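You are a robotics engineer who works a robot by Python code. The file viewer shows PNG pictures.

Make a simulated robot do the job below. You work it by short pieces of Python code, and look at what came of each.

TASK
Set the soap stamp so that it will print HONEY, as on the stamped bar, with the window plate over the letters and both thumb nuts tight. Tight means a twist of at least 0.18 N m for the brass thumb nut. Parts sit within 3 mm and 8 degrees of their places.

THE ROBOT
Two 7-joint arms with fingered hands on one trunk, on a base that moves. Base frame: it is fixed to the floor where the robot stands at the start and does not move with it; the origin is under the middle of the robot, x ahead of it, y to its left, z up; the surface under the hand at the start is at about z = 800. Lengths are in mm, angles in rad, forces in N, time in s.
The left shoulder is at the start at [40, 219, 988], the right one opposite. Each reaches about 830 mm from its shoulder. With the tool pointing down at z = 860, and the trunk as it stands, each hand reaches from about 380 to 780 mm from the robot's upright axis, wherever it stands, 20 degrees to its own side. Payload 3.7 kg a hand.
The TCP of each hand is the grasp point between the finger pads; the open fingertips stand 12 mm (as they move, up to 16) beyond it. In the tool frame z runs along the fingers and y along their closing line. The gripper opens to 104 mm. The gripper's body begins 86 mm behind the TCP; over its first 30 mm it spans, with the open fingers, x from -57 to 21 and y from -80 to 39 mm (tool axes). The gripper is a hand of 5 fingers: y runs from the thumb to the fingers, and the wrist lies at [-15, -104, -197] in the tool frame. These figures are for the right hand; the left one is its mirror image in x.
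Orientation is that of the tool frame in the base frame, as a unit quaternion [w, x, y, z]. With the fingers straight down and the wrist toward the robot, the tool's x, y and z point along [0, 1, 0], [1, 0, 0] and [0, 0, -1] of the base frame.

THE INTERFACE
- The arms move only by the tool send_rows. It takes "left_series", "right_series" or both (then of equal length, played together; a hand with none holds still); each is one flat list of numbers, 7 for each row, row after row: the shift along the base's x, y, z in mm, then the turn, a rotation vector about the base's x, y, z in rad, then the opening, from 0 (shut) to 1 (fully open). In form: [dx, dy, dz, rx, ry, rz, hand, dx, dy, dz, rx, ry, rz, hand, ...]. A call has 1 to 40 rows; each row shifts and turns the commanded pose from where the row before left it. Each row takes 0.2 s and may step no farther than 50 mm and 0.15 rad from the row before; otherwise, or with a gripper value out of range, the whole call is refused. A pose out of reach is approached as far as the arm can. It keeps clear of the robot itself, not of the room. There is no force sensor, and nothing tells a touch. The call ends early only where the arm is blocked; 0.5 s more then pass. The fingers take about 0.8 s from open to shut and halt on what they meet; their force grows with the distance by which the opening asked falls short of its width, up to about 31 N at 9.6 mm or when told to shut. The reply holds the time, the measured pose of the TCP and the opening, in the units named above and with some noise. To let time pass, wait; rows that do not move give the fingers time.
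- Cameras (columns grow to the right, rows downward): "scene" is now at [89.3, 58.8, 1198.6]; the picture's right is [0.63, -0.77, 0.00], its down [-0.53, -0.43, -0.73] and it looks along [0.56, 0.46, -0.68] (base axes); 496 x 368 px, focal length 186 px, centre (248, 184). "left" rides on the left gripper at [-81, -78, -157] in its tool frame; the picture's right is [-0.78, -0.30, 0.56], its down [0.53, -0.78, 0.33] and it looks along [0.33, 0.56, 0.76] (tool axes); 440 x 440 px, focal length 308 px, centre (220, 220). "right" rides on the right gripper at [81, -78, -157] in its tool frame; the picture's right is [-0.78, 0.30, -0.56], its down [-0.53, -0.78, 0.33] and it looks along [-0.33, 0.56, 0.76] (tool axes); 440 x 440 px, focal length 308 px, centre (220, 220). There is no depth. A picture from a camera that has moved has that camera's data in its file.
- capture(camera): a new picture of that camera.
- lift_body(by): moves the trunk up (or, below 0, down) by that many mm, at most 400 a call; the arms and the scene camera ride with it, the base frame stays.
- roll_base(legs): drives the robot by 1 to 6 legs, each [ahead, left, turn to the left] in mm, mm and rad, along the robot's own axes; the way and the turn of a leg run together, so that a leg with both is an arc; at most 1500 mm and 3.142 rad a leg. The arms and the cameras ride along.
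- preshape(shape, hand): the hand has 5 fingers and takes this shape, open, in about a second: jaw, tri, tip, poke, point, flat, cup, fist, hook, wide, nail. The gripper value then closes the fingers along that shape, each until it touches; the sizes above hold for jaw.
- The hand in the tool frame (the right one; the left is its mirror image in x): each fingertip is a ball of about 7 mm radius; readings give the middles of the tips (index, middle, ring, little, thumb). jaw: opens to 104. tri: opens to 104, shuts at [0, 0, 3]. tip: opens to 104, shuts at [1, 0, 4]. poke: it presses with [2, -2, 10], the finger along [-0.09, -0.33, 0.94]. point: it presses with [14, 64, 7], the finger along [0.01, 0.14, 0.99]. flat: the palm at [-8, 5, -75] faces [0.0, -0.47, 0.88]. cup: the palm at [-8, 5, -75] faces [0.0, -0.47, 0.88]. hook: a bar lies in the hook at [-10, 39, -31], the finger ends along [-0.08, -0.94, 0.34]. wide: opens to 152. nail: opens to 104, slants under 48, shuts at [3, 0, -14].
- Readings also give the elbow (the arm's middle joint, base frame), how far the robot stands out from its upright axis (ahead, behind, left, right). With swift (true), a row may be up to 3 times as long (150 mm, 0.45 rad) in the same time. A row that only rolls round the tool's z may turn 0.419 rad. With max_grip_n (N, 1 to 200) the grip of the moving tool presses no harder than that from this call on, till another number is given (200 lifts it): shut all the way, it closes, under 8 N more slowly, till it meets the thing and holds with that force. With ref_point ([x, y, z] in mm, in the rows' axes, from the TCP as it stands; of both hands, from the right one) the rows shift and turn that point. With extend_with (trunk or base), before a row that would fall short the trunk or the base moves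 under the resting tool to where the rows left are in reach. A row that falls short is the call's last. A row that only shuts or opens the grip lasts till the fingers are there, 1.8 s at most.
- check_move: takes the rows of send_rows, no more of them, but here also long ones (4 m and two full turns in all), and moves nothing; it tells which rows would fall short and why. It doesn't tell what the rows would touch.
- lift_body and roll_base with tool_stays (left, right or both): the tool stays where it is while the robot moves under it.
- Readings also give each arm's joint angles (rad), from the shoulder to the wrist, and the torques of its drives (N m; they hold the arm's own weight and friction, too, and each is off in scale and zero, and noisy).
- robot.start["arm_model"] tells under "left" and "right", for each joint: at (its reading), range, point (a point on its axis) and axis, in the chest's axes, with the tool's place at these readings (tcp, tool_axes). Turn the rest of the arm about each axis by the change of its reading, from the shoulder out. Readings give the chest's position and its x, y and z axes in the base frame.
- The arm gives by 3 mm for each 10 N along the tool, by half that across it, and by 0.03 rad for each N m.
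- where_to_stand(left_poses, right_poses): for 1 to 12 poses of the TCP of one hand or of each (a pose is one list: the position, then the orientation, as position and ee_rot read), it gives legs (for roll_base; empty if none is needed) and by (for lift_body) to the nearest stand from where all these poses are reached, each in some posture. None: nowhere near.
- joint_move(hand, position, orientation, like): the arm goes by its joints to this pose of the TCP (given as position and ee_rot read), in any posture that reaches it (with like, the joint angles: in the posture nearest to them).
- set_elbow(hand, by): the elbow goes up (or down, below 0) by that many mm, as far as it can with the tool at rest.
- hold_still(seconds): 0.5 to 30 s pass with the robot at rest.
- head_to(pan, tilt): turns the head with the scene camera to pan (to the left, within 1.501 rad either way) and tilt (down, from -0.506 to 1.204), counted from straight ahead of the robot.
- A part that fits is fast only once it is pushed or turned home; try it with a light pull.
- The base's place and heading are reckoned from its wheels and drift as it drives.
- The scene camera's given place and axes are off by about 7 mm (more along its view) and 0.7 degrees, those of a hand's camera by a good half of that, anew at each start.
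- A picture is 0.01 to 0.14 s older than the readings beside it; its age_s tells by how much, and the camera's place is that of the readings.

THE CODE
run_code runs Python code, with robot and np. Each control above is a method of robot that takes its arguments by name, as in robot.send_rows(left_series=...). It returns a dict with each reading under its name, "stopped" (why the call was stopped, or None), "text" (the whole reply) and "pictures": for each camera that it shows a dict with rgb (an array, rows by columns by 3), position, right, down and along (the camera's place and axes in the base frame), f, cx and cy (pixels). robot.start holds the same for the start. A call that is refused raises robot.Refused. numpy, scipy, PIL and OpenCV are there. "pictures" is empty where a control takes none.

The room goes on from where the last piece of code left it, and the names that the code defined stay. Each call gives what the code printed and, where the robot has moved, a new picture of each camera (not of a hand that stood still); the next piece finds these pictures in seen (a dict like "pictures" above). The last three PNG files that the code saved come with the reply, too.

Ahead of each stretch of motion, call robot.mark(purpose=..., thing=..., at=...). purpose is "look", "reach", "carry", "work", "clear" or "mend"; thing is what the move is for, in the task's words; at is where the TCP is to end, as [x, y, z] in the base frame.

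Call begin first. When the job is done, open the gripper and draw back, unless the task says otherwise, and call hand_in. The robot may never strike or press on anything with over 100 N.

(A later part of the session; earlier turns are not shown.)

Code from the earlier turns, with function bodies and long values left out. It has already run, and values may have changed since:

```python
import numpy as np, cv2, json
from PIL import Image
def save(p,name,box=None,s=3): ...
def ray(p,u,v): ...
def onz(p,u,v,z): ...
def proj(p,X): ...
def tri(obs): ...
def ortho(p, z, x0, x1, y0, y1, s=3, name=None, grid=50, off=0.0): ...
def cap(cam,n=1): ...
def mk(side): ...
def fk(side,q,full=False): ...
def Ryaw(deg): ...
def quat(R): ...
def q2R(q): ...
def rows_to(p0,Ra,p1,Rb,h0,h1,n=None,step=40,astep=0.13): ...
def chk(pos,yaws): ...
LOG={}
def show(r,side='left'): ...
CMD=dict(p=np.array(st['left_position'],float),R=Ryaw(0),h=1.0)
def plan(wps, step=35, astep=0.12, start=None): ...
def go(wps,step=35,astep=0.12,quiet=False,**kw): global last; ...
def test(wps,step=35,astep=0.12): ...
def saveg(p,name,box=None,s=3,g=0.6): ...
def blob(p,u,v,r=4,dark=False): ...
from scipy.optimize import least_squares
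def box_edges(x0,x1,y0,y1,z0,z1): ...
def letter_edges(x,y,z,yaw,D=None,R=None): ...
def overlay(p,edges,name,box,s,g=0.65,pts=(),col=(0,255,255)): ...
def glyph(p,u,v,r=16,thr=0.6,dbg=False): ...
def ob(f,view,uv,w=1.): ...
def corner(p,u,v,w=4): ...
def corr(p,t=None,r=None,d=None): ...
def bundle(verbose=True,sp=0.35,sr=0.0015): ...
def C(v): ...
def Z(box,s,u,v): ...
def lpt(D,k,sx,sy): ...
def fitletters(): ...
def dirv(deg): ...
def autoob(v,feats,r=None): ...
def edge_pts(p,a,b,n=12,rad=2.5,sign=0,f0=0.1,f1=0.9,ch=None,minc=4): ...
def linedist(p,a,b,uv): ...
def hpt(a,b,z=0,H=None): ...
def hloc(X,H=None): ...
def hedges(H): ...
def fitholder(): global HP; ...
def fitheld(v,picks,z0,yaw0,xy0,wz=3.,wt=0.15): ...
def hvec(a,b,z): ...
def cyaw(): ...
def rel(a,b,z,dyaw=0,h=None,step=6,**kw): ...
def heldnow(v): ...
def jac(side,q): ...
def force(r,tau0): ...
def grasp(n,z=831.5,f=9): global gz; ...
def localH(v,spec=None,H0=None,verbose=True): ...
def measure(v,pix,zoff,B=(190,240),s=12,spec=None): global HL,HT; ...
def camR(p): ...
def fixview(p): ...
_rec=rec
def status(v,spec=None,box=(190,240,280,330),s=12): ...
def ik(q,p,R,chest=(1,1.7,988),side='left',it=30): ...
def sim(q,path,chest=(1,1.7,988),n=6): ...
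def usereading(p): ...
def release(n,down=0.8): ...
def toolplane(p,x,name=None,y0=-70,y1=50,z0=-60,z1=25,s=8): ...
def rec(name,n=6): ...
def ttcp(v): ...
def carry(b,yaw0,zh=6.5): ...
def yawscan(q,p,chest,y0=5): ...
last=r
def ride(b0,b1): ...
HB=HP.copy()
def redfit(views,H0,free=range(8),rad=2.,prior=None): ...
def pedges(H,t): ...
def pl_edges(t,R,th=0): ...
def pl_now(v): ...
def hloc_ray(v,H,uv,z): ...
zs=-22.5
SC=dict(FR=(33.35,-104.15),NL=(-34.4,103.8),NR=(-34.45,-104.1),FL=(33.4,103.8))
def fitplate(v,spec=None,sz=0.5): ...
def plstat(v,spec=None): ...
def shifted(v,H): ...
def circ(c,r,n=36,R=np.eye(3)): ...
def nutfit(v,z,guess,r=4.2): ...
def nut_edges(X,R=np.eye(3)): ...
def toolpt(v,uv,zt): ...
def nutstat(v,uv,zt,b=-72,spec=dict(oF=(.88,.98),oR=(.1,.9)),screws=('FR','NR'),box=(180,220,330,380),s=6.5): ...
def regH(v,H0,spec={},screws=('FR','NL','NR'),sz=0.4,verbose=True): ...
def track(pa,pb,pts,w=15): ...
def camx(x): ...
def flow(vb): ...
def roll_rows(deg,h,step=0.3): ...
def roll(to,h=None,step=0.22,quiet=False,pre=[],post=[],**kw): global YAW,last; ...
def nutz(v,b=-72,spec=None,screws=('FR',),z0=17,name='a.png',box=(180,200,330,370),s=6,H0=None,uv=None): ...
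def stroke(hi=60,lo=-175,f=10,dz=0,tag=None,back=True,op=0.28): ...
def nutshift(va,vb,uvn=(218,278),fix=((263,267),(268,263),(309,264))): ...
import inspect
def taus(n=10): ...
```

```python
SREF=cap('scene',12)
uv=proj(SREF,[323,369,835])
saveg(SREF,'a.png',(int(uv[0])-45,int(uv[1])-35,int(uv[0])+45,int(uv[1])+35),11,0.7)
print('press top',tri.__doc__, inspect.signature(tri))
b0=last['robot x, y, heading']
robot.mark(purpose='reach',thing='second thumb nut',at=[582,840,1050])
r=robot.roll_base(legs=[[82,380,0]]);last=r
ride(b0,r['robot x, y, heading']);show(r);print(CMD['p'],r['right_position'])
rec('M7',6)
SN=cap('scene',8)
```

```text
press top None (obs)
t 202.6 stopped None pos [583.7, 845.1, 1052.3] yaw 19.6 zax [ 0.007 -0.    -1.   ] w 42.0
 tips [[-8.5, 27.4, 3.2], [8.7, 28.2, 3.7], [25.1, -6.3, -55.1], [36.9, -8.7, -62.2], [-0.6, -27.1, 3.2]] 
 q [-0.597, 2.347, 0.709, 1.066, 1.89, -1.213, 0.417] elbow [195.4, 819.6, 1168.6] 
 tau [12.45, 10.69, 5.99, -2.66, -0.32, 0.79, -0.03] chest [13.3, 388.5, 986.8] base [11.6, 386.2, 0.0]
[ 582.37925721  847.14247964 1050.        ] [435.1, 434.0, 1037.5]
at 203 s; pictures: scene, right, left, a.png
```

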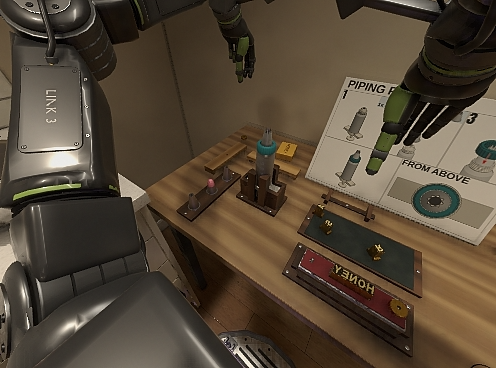

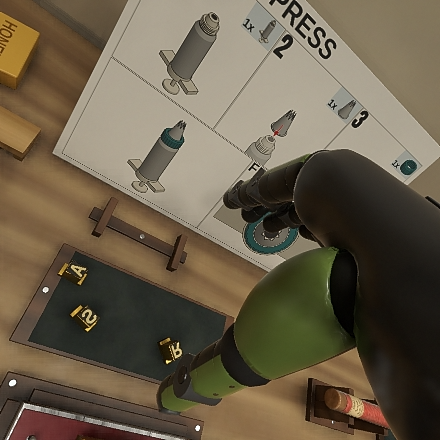

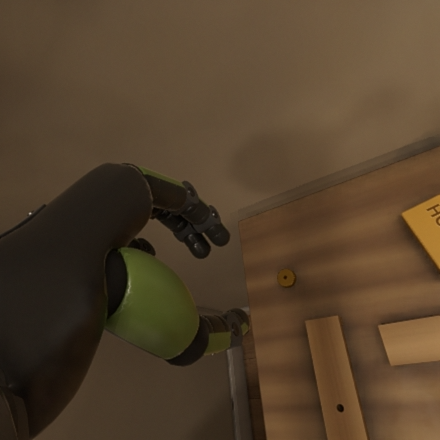

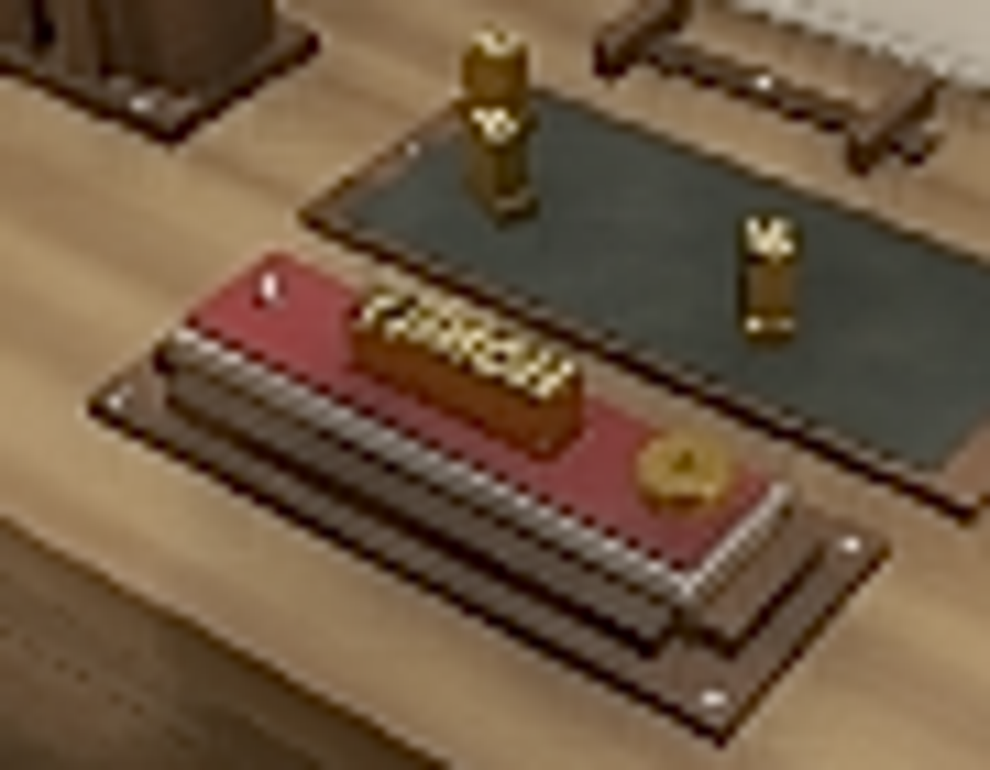

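```python
p=C('M7')
saveg(LOG['M7'],'a.png',(250,240,350,340),9,0.7)
uv=blob(p,286.5,277.5,3,True);print(uv)
for z in (809,811.7,814): print(onz(p,*uv,z).round(1))
print('slat1',[onz(p,*u,z).round(0) for u,z in [((306,321),820),((337,316),820)]],'slat2',[onz(p,*u,z).round(0) for u,z in [((379,325),820),((389,366),820)]],'edge',onz(p,243,240,801).round(0),onz(p,248,310,801).round(0),onz(p,240,220,801).round(0))
print('scene',onz(SN,244,137,808).round(1))
saveg(SN,'b.png',(200,110,310,200),9,0.7)
```

```text
(np.float64(285.2693573243366), np.float64(277.4145528760048))
[641.3 896.5 809. ]
[640.6 895.4 811.7]
[640.  894.5 814. ]
slat1 [array([580., 871., 820.]), array([583., 833., 820.])] slat2 [array([570., 790., 820.]), array([530., 789., 820.])] edge [715. 965. 801.] [604. 962. 801.] [751. 969. 801.]
scene [635.7 899.3 808. ]
at 203 s; pictures: a.png, b.png
```

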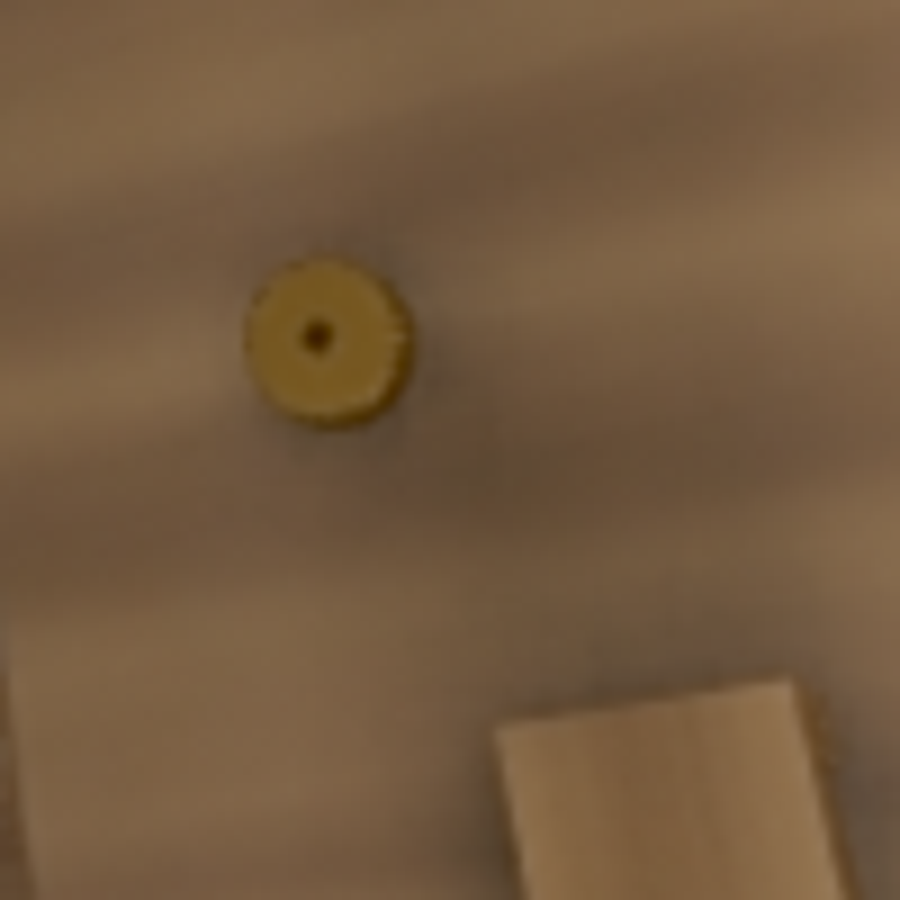

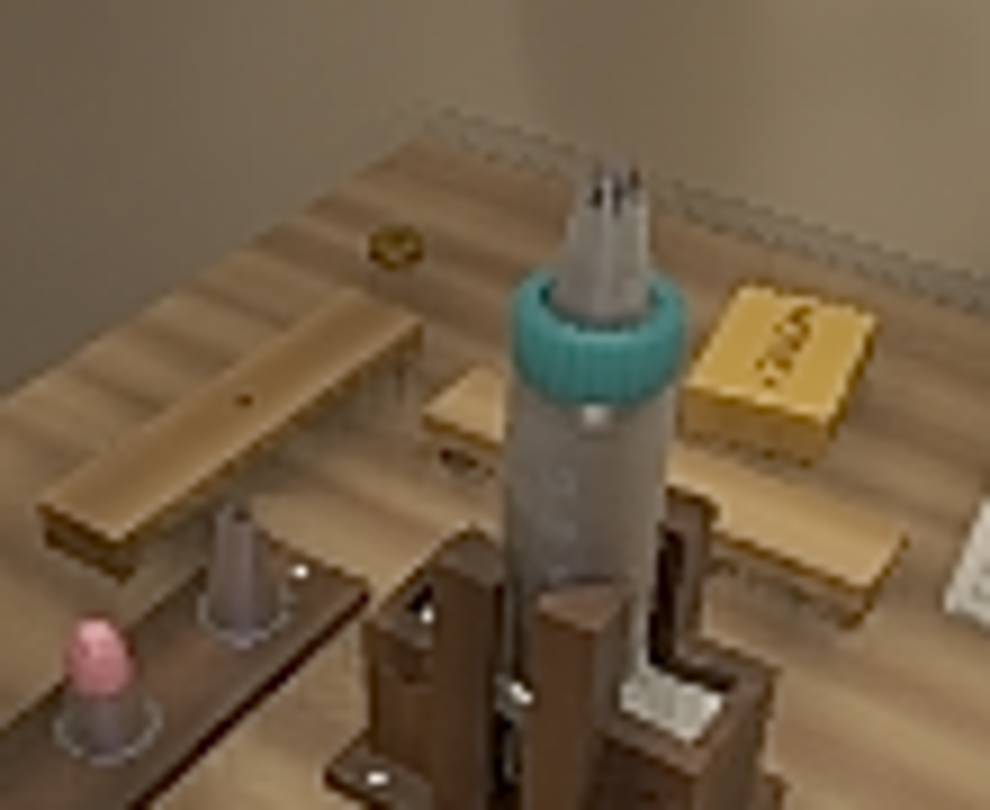

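```python
print(tri([(SN,238.9,142),(p,306,321)]) if False else '')
test([([625,885,920],15,0.4),([640,895,860],12,0.4),([640,895,810],12,0.4)])
```

```text
9 every row is in reach
left fingertips at the last pose, as now bent (base frame): [[670.0, 890.0, 809.0], [667.0, 908.0, 809.0], [629.0, 917.0, 868.0], [625.0, 928.0, 875.0], [614.0, 888.0, 810.0]]
at 203 s; pictures: scene
```

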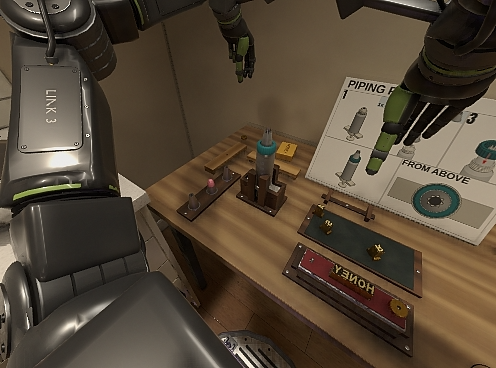

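```python
print(tri([(SN,238.9,142),(p,306,321)]), tri([(SN,243.9,137),(p,285.3,277.4)]))
robot.mark(purpose='reach',thing='second thumb nut',at=[640,895,813])
r=go([([625,885,920],15,0.4),([639.5,895,852],12,0.4,25)])
rec('M8',6)
p=C('M8');X,b=nutfit('M8',811.7,(640.6,895.4));print(X.round(2),b)
print(tri([(C('M7'),285.27,277.41),(p,*b)]))
overlay(p,nut_edges(X),'a.png',(170,220,310,360),7)
```

```text
(array([578.96536069, 873.80698318, 819.06957704]), [array([0.7, 0.2]), array([-1.8,  1.5])]) (array([640.90465865, 900.6183805 , 804.69965765]), [array([0.7, 0.1]), array([-1.6,  1.3])])
t 205.2 stopped None pos [641.5, 893.4, 855.9] yaw 11.4 zax [ 0.007  0.002 -1.   ] w 42.0
 tips [[-8.5, 27.4, 3.2], [8.7, 28.2, 3.7], [25.1, -6.3, -55.1], [36.9, -8.7, -62.2], [-0.6, -27.1, 3.2]] 
 q [-1.051, 2.253, 0.764, 0.962, 1.957, -0.806, 0.161] elbow [241.0, 842.5, 1078.0] 
 tau [15.93, 6.5, 5.61, -2.3, -0.12, 0.8, 0.07] chest [13.7, 388.8, 986.8] base [11.6, 386.2, 0.0]
[640.88 896.55 811.7 ] (np.float64(249.5602968039977), np.float64(291.6965005510349))
(array([637.83256939, 891.47459806, 821.95071996]), [array([-0.,  0.]), array([ 0. , -0.1])])
at 205 s; pictures: scene, left, a.png
```

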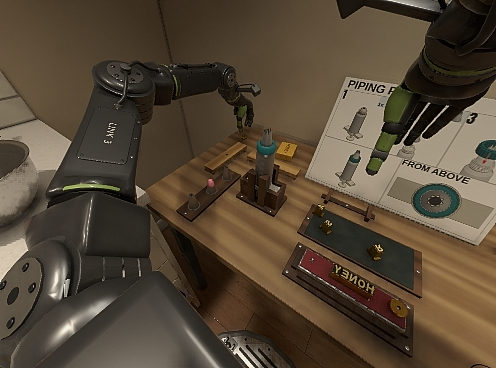

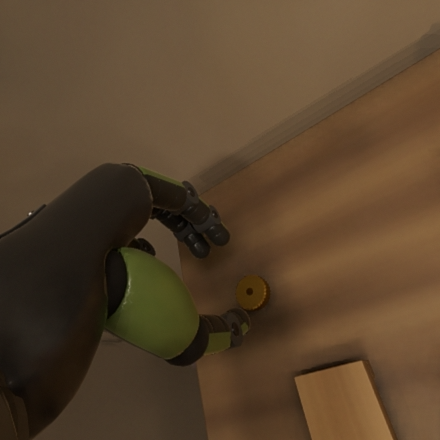

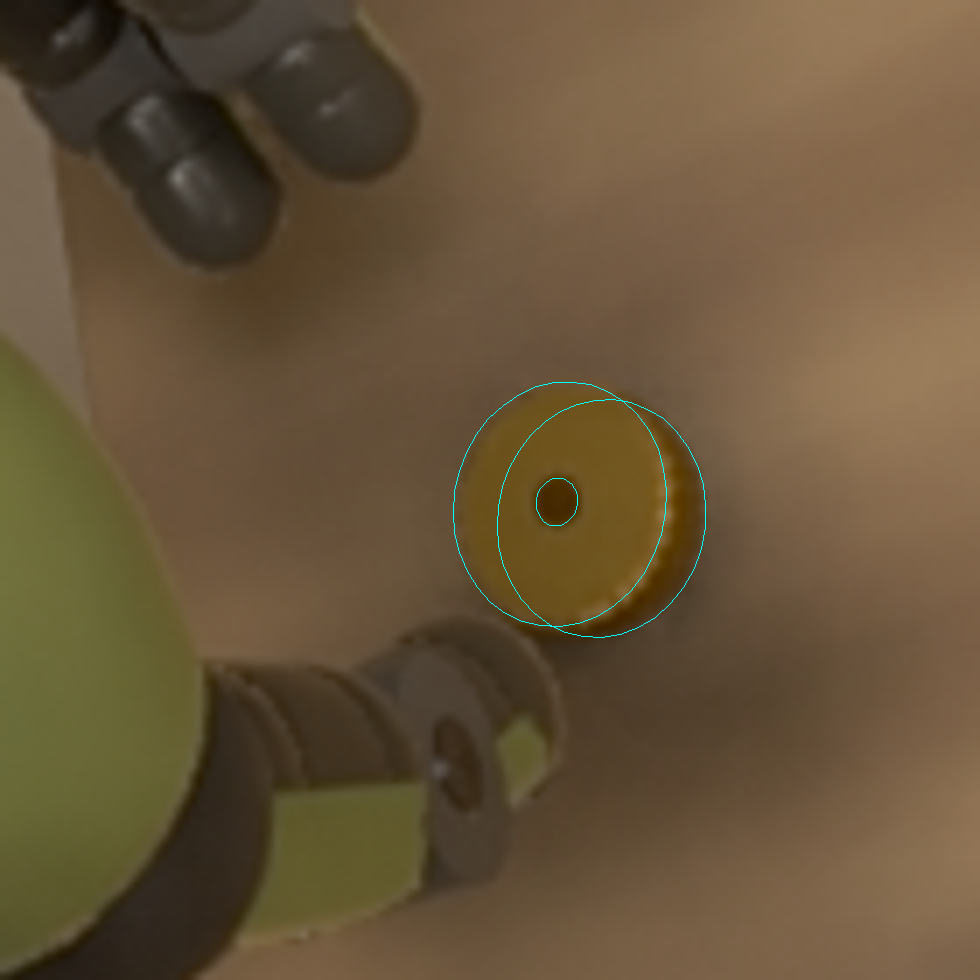

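```python
r=go([([638.8,897.4,819],12,0.4,12)])
rec('M9',6)
p=C('M9');X,b9=nutfit('M9',811.7,(640.9,896.5));print(X.round(2),b9)
print(tri([(C('M8'),249.56,291.70),(p,*b9)]))
print('nut in tool',(LOG['M9']['R'].T@(X-LOG['M9']['tcp'])).round(2))
overlay(p,nut_edges(X),'a.png',(170,220,310,360),7)
```

```text
t 206.4 stopped None pos [639.8, 895.0, 821.8] yaw 11.4 zax [ 0.007  0.002 -1.   ] w 42.0
 tips [[-8.5, 27.4, 3.2], [8.7, 28.2, 3.7], [25.1, -6.3, -55.1], [36.9, -8.7, -62.2], [-0.6, -27.1, 3.2]] 
 q [-1.105, 2.238, 0.754, 0.983, 1.948, -0.735, 0.173] elbow [245.8, 846.5, 1067.7] 
 tau [15.79, 5.55, 5.78, -2.4, -0.17, 0.86, 0.03] chest [13.7, 388.8, 986.8] base [11.6, 386.2, 0.0]
[640.83 894.64 811.7 ] (np.float64(228.7716168727041), np.float64(279.23080553628495))
(array([645.15790441, 902.35151097, 798.99233459]), [array([ 0.4, -0.7]), array([-0.5,  0.8])])
nut in tool [-0.53  0.85 10.11]
at 206 s; pictures: scene, left, a.png
```

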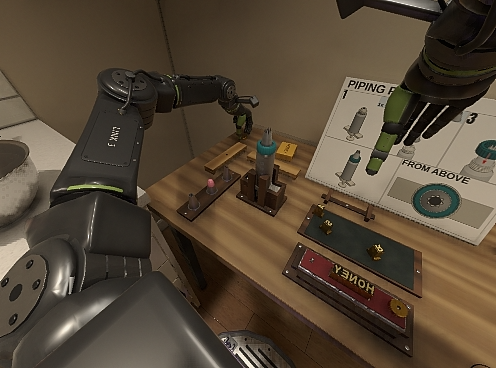

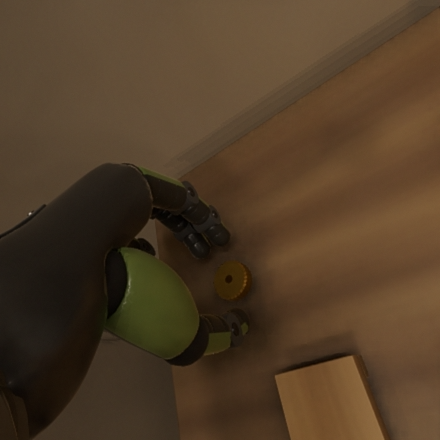

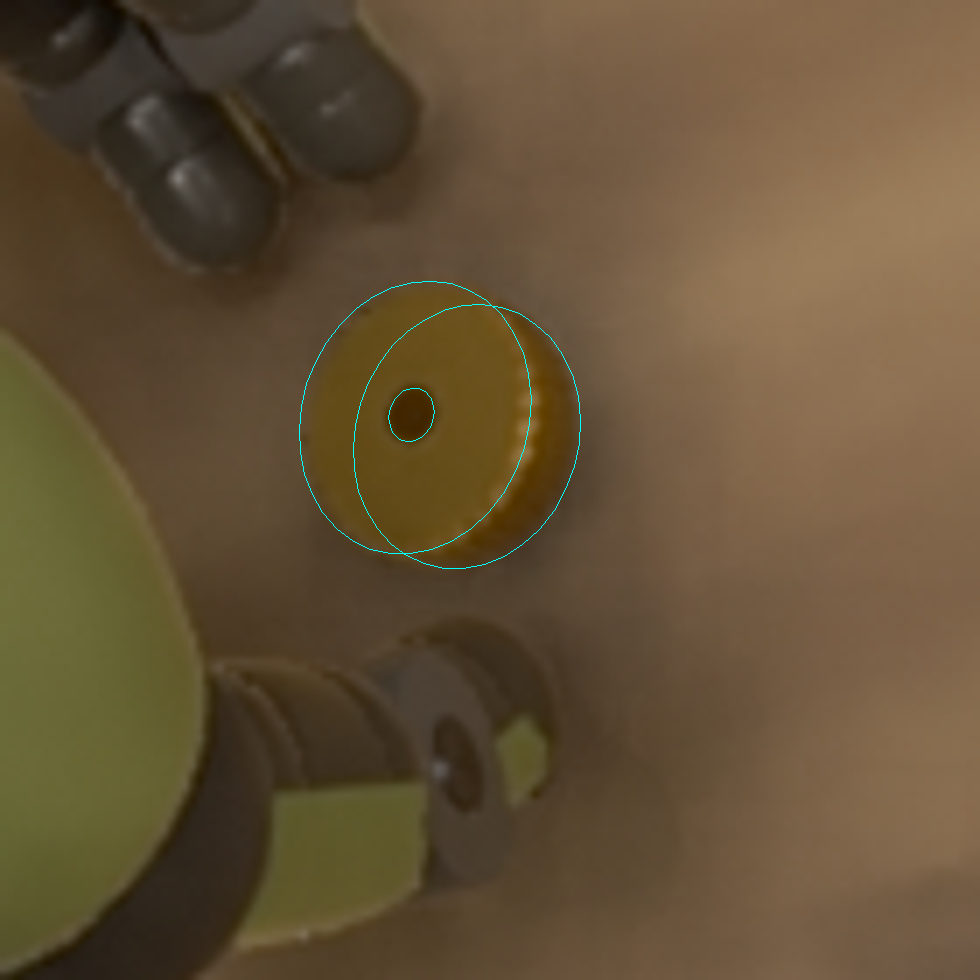

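```python
for k in ['L49','L50','L51','L52','L53','L54','L55','L56','L57','L58','L59','L60','L61','M8','M9']:
    print(k,LOG[k]['tcp'].round(1),np.round(np.degrees(np.arctan2(LOG[k]['R'][1,1],LOG[k]['R'][0,1])),1), (LOG[k]['pos_pic']-LOG[k]['position']).round(1))
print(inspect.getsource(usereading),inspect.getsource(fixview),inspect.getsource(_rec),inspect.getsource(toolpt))
```

```text
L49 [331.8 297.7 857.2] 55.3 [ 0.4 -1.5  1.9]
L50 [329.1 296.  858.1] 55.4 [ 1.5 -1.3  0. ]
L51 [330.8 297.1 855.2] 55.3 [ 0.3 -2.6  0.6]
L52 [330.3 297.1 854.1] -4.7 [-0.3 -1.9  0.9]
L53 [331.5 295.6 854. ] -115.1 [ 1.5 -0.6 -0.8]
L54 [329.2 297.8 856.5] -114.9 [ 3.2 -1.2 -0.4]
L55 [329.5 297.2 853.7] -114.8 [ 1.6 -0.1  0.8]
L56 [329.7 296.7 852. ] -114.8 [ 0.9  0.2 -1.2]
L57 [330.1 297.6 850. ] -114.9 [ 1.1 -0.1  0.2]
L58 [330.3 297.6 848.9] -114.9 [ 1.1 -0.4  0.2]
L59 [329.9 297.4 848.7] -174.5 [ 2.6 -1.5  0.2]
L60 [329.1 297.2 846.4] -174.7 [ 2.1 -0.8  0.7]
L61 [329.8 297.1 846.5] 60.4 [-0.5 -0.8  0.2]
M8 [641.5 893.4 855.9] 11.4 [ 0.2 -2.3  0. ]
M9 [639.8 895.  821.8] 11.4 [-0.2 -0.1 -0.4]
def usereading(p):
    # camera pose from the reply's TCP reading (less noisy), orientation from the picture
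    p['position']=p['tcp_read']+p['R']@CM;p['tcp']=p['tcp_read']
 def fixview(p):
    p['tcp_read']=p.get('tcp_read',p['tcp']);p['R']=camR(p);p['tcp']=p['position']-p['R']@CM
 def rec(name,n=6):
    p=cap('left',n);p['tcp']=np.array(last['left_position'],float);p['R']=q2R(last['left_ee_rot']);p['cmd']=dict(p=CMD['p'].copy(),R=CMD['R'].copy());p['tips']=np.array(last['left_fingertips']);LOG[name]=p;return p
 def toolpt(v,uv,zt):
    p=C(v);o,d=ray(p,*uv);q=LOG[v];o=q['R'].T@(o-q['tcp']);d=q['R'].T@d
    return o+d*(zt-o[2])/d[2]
at 206 s; pictures: none, as the robot has not moved
```

```python
for k in ['L44','L45','L46','L47','L48']:
    print(k,LOG[k]['tcp'].round(1),np.round(np.degrees(np.arctan2(LOG[k]['R'][1,1],LOG[k]['R'][0,1])),1))
ims=[]
for k in ['L45','L46','L47','M9']:
    a=LOG[k]['rgb'][235:325,185:275]
    a=255*(a/255)**0.6
    ims.append(cv2.resize(a.astype(np.uint8),None,fx=6,fy=6,interpolation=cv2.INTER_CUBIC))
Image.fromarray(np.vstack([np.hstack(ims[:2]),np.hstack(ims[2:])])).save('a.png')
```

```text
L44 [324.1 369.4 839.7] 5.5
L45 [324.5 369.2 881.6] 5.5
L46 [356.  201.1 838.4] -9.8
L47 [357.  200.1 813.4] -9.8
L48 [355.3 199.1 820.7] -9.8
at 206 s; pictures: a.png
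```

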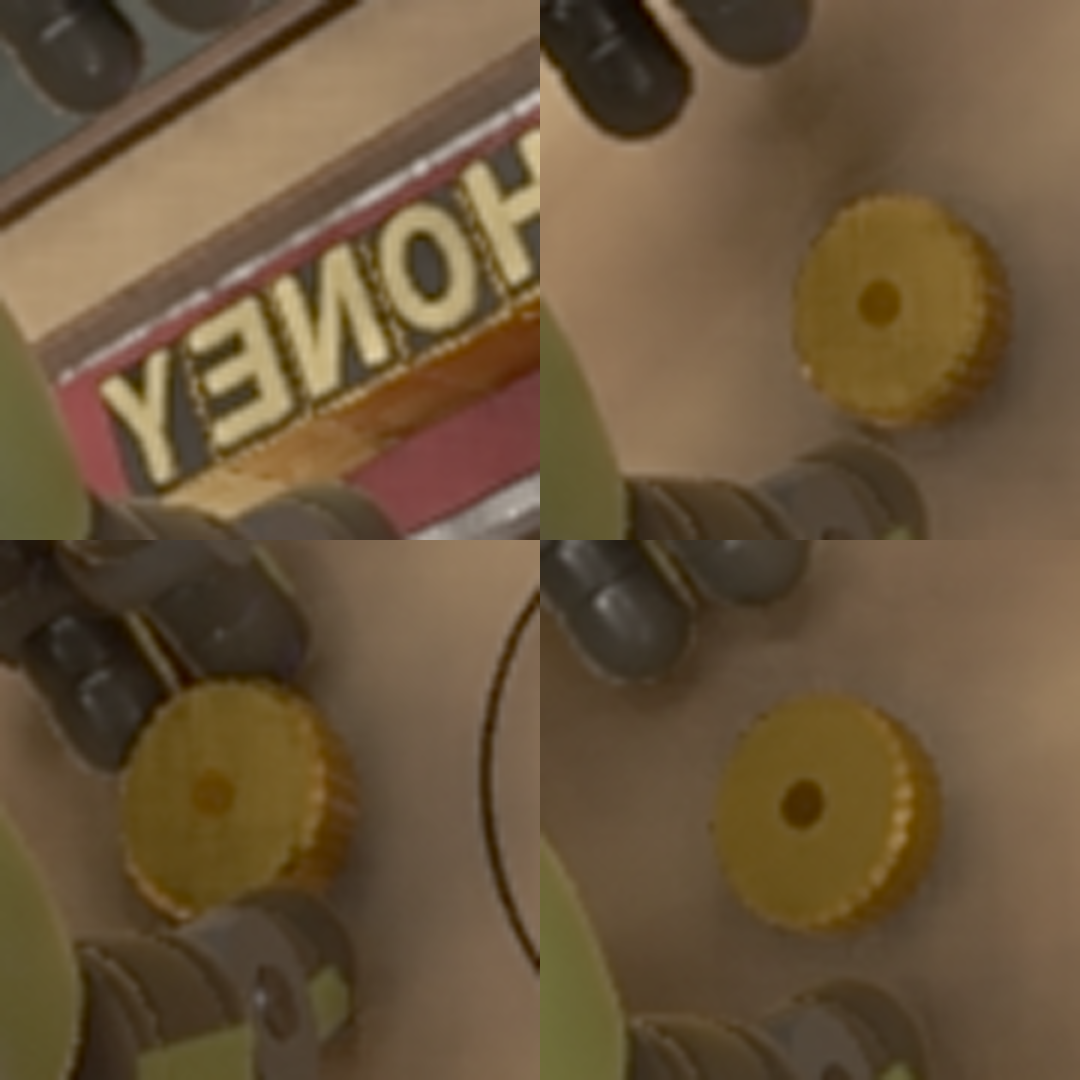

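```python
from scipy.spatial import ConvexHull
from scipy.ndimage import map_coordinates
def sil(v,c,R0):
    a=LOG[v]['rgb']+1.;f=a[...,2]/a[...,0]
    pts=[]
    for t in np.radians(np.arange(0,360,6)):
        rr=np.arange(R0-5,R0+6,0.1);u=c[0]+rr*np.cos(t);w=c[1]+rr*np.sin(t)
        s=map_coordinates(f,[w,u],order=1);lo,hi=s[:8].mean(),s[-8:].mean()
        if hi-lo<0.15: continue
        j=np.argmax(s>(lo+hi)/2);pts.append((u[j],w[j]))
    return np.array(pts)
def fitsil(v,uv,c,R0):
    p=C(v);P=sil(v,c,R0);X0=onz(p,*uv,811.7);t=np.linspace(0,2*np.pi,90)
    def res(X):
        Q=np.array([proj(p,X+[12.8*np.cos(a),12.8*np.sin(a),-h]) for a in t for h in (0,8)])
        E=ConvexHull(Q).equations
        return (P@E[:,:2].T+E[:,2]).max(1)
    s=least_squares(res,X0,loss='soft_l1',f_scale=0.3,diff_step=1e-4);return s.x.round(2),len(P),np.std(s.fun).round(2)
print(fitsil('L46',(241.7,285.3),(245,286.5),18))
print(fitsil('M8',(249.6,291.7),(252.5,292.5),17))
print(fitsil('M9',(228.8,279.2),(232.5,280.5),19))
```

```text
(array([355.33, 200.48, 811.95]), 60, np.float64(0.62))
(array([640.69, 895.91, 812.7 ]), 60, np.float64(0.9))
(array([641.44, 895.19, 810.44]), 60, np.float64(0.38))
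at 206 s; pictures: none, as the robot has not moved
```

```python
r=go([([639.6,896.8,810.2],12,0.38,4.5)],quiet=True);print(r['left_position'],r['left_joint torques'])
rec('M10',4)
print('nut in tool',toolpt('M10',blob(C('M10'),221,277,6,True),LOG['M10']['tcp'][2]-811.6).round(2))
if r['left_position'][2]<814.2:
    r=go([(None,None,0.0)],max_grip_n=8)
    rec('M11',6)
    saveg(LOG['M11'],'a.png',(170,225,300,335),8,0.6)
```

```text
[641.4, 894.4, 812.6] [15.22, 5.5, 6.34, -3.01, -0.09, 0.78, -0.01]
nut in tool [1.61 0.01 1.  ]
t 208.5 stopped None pos [641.3, 894.6, 812.5] yaw 11.4 zax [ 0.007  0.002 -1.   ] w 19.1
 tips [[-9.3, 15.1, 3.9], [9.3, 15.8, 3.3], [24.9, -7.3, -56.2], [37.4, -7.6, -62.9], [0.2, -18.2, 2.6]] 
 q [-1.121, 2.239, 0.75, 0.988, 1.944, -0.716, 0.183] elbow [246.3, 844.8, 1064.7] 
 tau [15.86, 6.24, 5.58, -2.42, -0.12, 0.79, 0.06] chest [13.6, 388.8, 986.8] base [11.6, 386.2, 0.0]
at 209 s; pictures: scene, left, a.png
```

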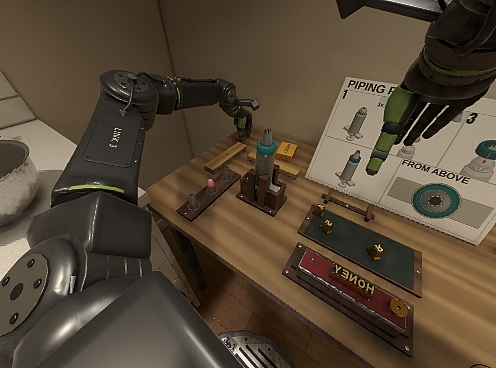

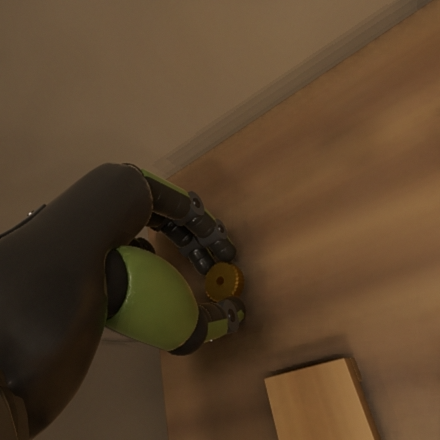

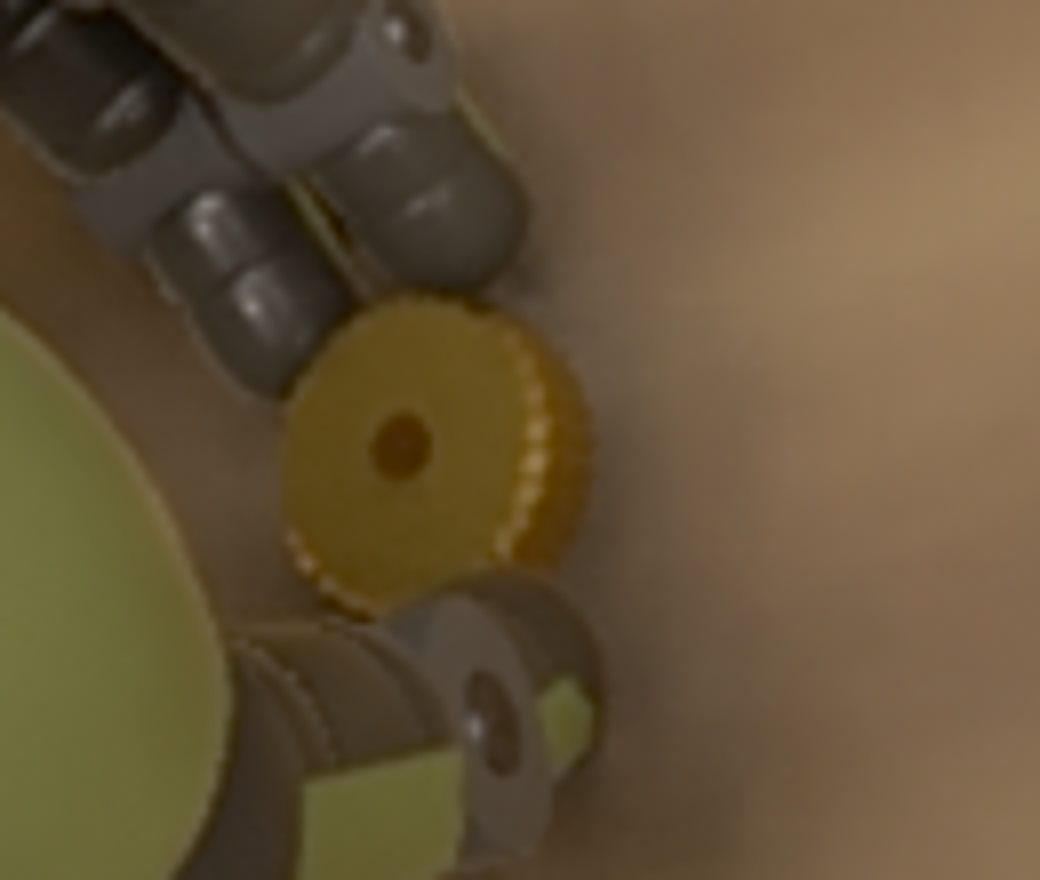

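```python
print('press tip',tri([(SN,200+617/9,110+178/9),(C('M6'),80,409)]))
robot.mark(purpose='carry',thing='second thumb nut',at=[560,740,1050])
r=go([([639.6,896.8,826],12,0,8),([634,888,875],14,0,25),([592,805,1020],22,0,42),([560,740,1050],28,0,38)])
rec('M12',4)
saveg(LOG['M12'],'a.png',(170,225,300,335),8,0.6)
```

```text
press tip (array([ 413.36969307,  641.5554328 , 1011.59020233]), [array([-0.1, -0.2]), array([0.4, 0. ])])
t 211.6 stopped None pos [560.8, 738.2, 1053.3] yaw 27.7 zax [ 0.005  0.001 -1.   ] w 18.4
 tips [[-9.3, 15.1, 3.9], [8.8, 15.4, 2.7], [24.3, -4.1, -65.8], [36.3, -5.8, -69.5], [0.2, -18.2, 2.6]] 
 q [-0.501, 2.44, 0.724, 1.391, 1.785, -1.29, 0.922] elbow [186.1, 796.6, 1198.0] 
 tau [12.79, 7.42, 5.62, -3.03, -0.69, 0.55, -0.01] chest [12.5, 387.1, 984.5] base [11.5, 386.2, 0.0]
at 212 s; pictures: scene, left, a.png
```

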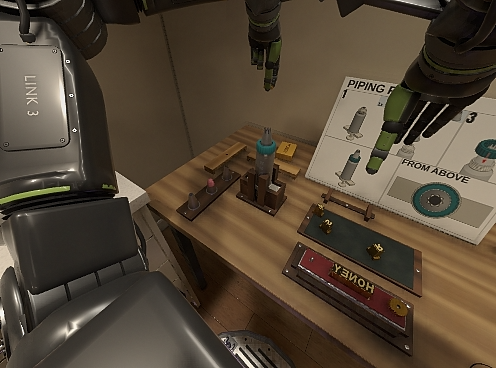

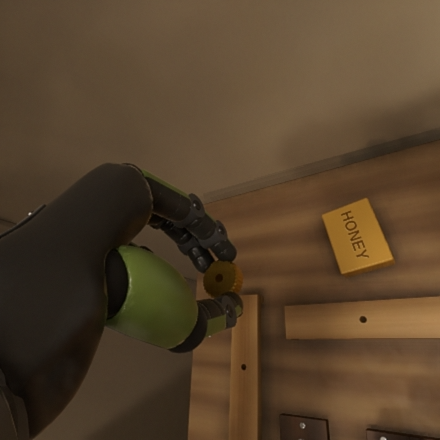

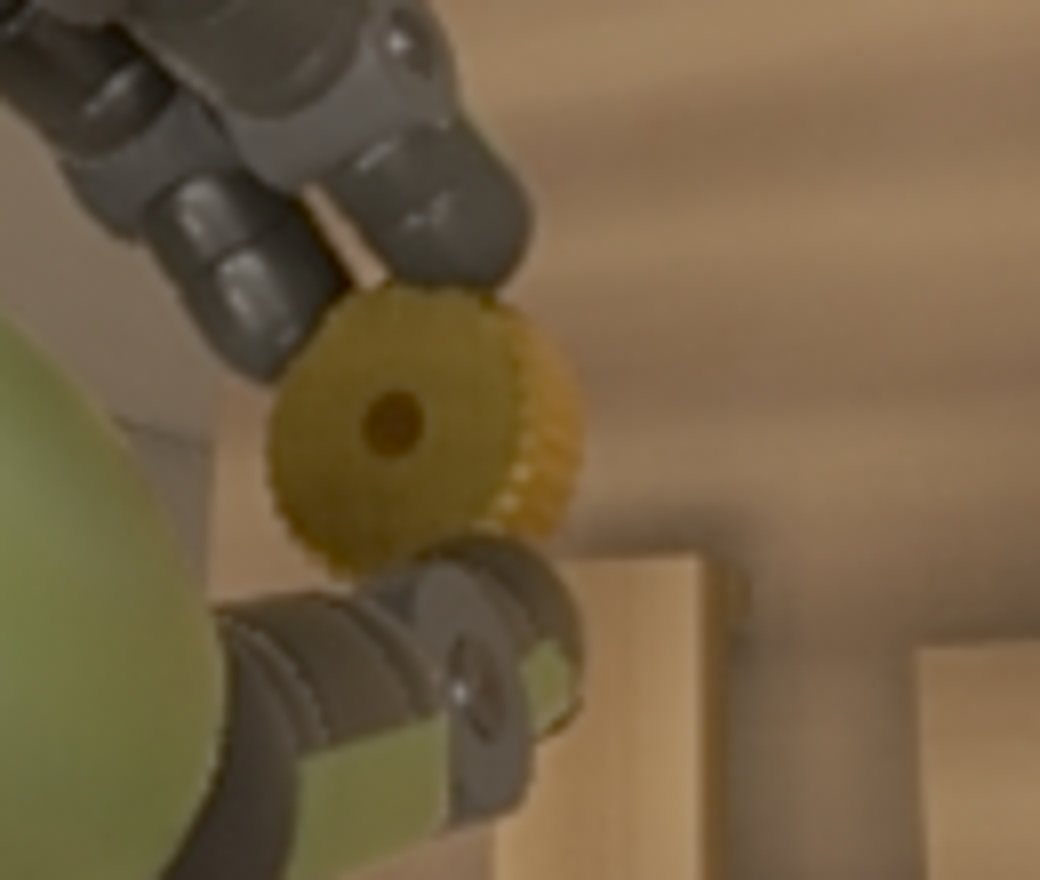

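```python
b0=last['robot x, y, heading']
robot.mark(purpose='carry',thing='second thumb nut',at=[463,497,1050])
r=robot.roll_base(legs=[[-97,-241,0]]);last=r
ride(b0,r['robot x, y, heading']);show(r);print(CMD['p'],cyaw(),r['right_position'])
rec('M13',6)
SB=cap('scene',8)
```

```text
t 213.6 stopped None pos [461.0, 491.2, 1051.7] yaw 27.5 zax [ 0.004 -0.    -1.   ] w 18.5
 tips [[-8.9, 14.0, 4.1], [9.7, 16.4, 4.0], [24.3, -4.1, -65.8], [36.3, -5.8, -69.5], [0.2, -18.2, 2.6]] 
 q [-0.503, 2.438, 0.723, 1.389, 1.787, -1.288, 0.918] elbow [87.0, 550.8, 1196.9] 
 tau [12.89, 8.47, 6.45, -3.55, -0.48, 0.49, 0.03] chest [-85.0, 139.0, 985.2] base [-89.4, 137.1, -0.003]
[ 460.15893016  489.25291037 1050.        ] 27.828112661460757 [336.8, 187.0, 1036.8]
at 214 s; pictures: scene, right, left
```

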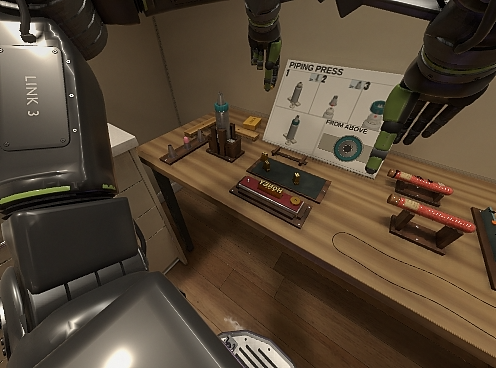

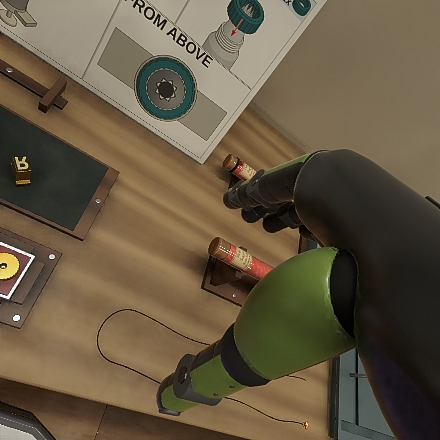

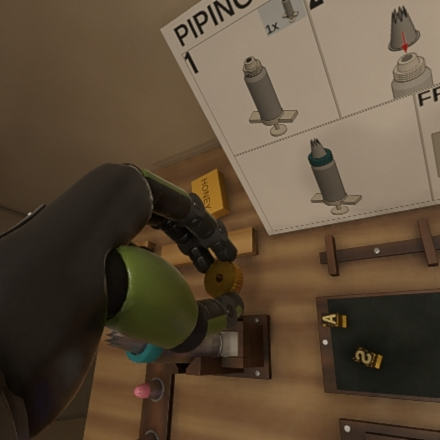

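```python
wp=[([400,450,985],38,0,42),([330,441,905],48,0,35),([315.5,440.5,880],50,0,16)]
rows,_=plan(wp+[([315.5,440.5,845],50,0)])
print(robot.check_move(left_series=rows+roll_rows(-225,0,0.3))['text'].split('\n')[0])
robot.mark(purpose='carry',thing='second thumb nut',at=[316,441,848])
r=go(wp);YAW=50
rec('N0',10)
saveg(LOG['N0'],'a.png',(170,220,400,420),5,0.7)
```

```text
every row is in reach
t 215.9 stopped None pos [315.7, 440.3, 882.5] yaw 49.7 zax [ 0.006 -0.002 -1.   ] w 18.7
 tips [[-8.9, 14.0, 4.1], [9.7, 16.4, 4.0], [24.3, -4.1, -65.8], [36.3, -5.8, -69.5], [0.2, -18.2, 2.6]] 
 q [-0.422, 2.311, 0.569, 2.258, 1.485, -1.401, 1.995] elbow [58.6, 582.2, 1180.5] 
 tau [9.12, 8.26, 6.03, -2.9, -0.63, -0.31, -0.05] chest [-87.3, 138.9, 984.9] base [-89.6, 136.9, -0.003]
at 216 s; pictures: scene, left, a.png
```

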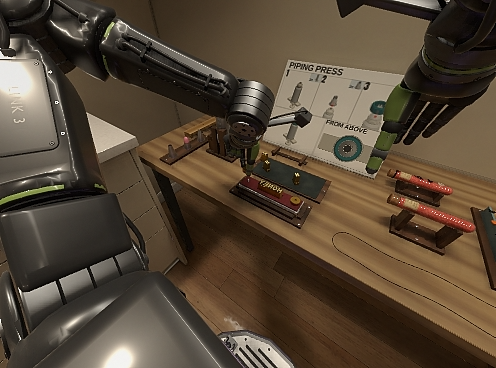

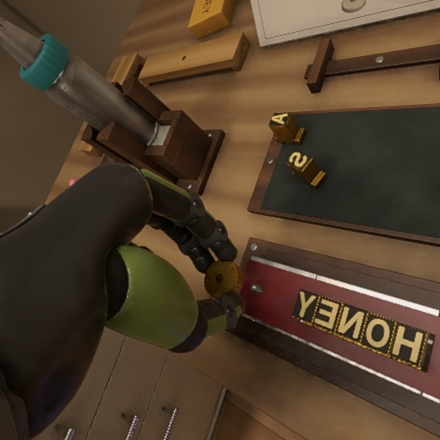

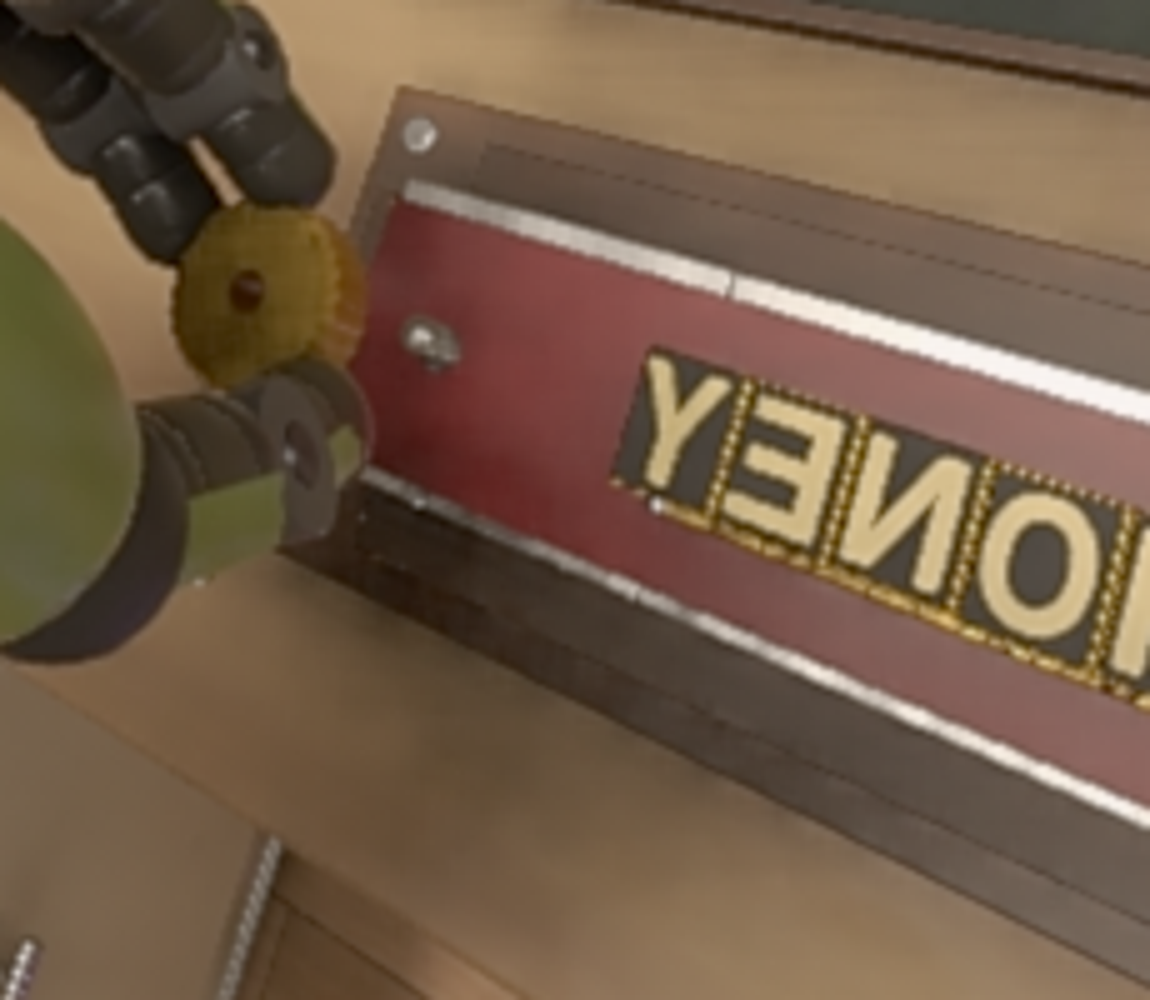

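```python
print(SC,zs)
p=C('N0')
print(hloc(onz(p,170+419/5-0.5,220+134/5-0.5,830.3-22.5),HB).round(2))
for z in (13,14,15,16): print(z,hloc(onz(p,170+422/5-0.5,220+335/5-0.5,830.3+z),HB).round(2))
overlay(p,list(hedges(HB).values())+circ(hpt(0,72,14,HB),2.4)+circ(hpt(0,72,3,HB),2.4),'a.png',(195,235,335,345),8)
ims=[]
for k in ['L47','L49','L56','M11','M12','N0']:
    a=LOG[k]['rgb'][250:310,195:255]
    a=255*(a/255)**0.6
    ims.append(cv2.resize(a.astype(np.uint8),None,fx=7,fy=7,interpolation=cv2.INTER_CUBIC))
Image.fromarray(np.vstack([np.hstack(ims[:3]),np.hstack(ims[3:])])).save('b.png')
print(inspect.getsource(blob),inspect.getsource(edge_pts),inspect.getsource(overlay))
```

```text
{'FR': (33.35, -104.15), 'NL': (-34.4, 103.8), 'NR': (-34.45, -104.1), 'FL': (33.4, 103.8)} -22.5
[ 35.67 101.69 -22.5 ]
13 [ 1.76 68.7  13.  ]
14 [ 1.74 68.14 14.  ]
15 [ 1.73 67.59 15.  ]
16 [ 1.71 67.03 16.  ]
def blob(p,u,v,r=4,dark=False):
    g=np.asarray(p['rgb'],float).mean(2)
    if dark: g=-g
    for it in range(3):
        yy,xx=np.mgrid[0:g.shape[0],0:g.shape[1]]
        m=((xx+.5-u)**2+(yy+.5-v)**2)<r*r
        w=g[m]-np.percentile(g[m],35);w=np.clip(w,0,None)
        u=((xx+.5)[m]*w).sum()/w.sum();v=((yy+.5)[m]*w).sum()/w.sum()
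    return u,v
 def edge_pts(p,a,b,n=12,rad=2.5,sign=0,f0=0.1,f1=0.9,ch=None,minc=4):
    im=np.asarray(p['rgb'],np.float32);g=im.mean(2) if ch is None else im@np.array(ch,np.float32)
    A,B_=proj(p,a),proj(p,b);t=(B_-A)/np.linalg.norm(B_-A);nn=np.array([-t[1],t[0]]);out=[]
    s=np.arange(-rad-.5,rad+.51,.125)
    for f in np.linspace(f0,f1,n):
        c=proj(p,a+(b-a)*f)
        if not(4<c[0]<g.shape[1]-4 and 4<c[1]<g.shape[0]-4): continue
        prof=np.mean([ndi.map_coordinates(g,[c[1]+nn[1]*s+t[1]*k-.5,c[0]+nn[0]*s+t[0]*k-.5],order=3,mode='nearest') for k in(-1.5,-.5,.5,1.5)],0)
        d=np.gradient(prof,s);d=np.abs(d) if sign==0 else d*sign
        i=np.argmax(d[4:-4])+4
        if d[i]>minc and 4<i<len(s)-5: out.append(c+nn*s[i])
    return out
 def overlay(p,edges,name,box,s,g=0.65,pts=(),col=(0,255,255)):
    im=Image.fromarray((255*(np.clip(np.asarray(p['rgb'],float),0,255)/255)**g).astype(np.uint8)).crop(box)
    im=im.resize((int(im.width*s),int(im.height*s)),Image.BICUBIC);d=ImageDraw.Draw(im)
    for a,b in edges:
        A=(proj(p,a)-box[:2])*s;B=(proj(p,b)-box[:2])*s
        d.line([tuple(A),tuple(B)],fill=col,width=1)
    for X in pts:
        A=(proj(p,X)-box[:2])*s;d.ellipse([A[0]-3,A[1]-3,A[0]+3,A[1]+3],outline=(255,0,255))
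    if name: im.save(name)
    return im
at 216 s; pictures: a.png, b.png
```

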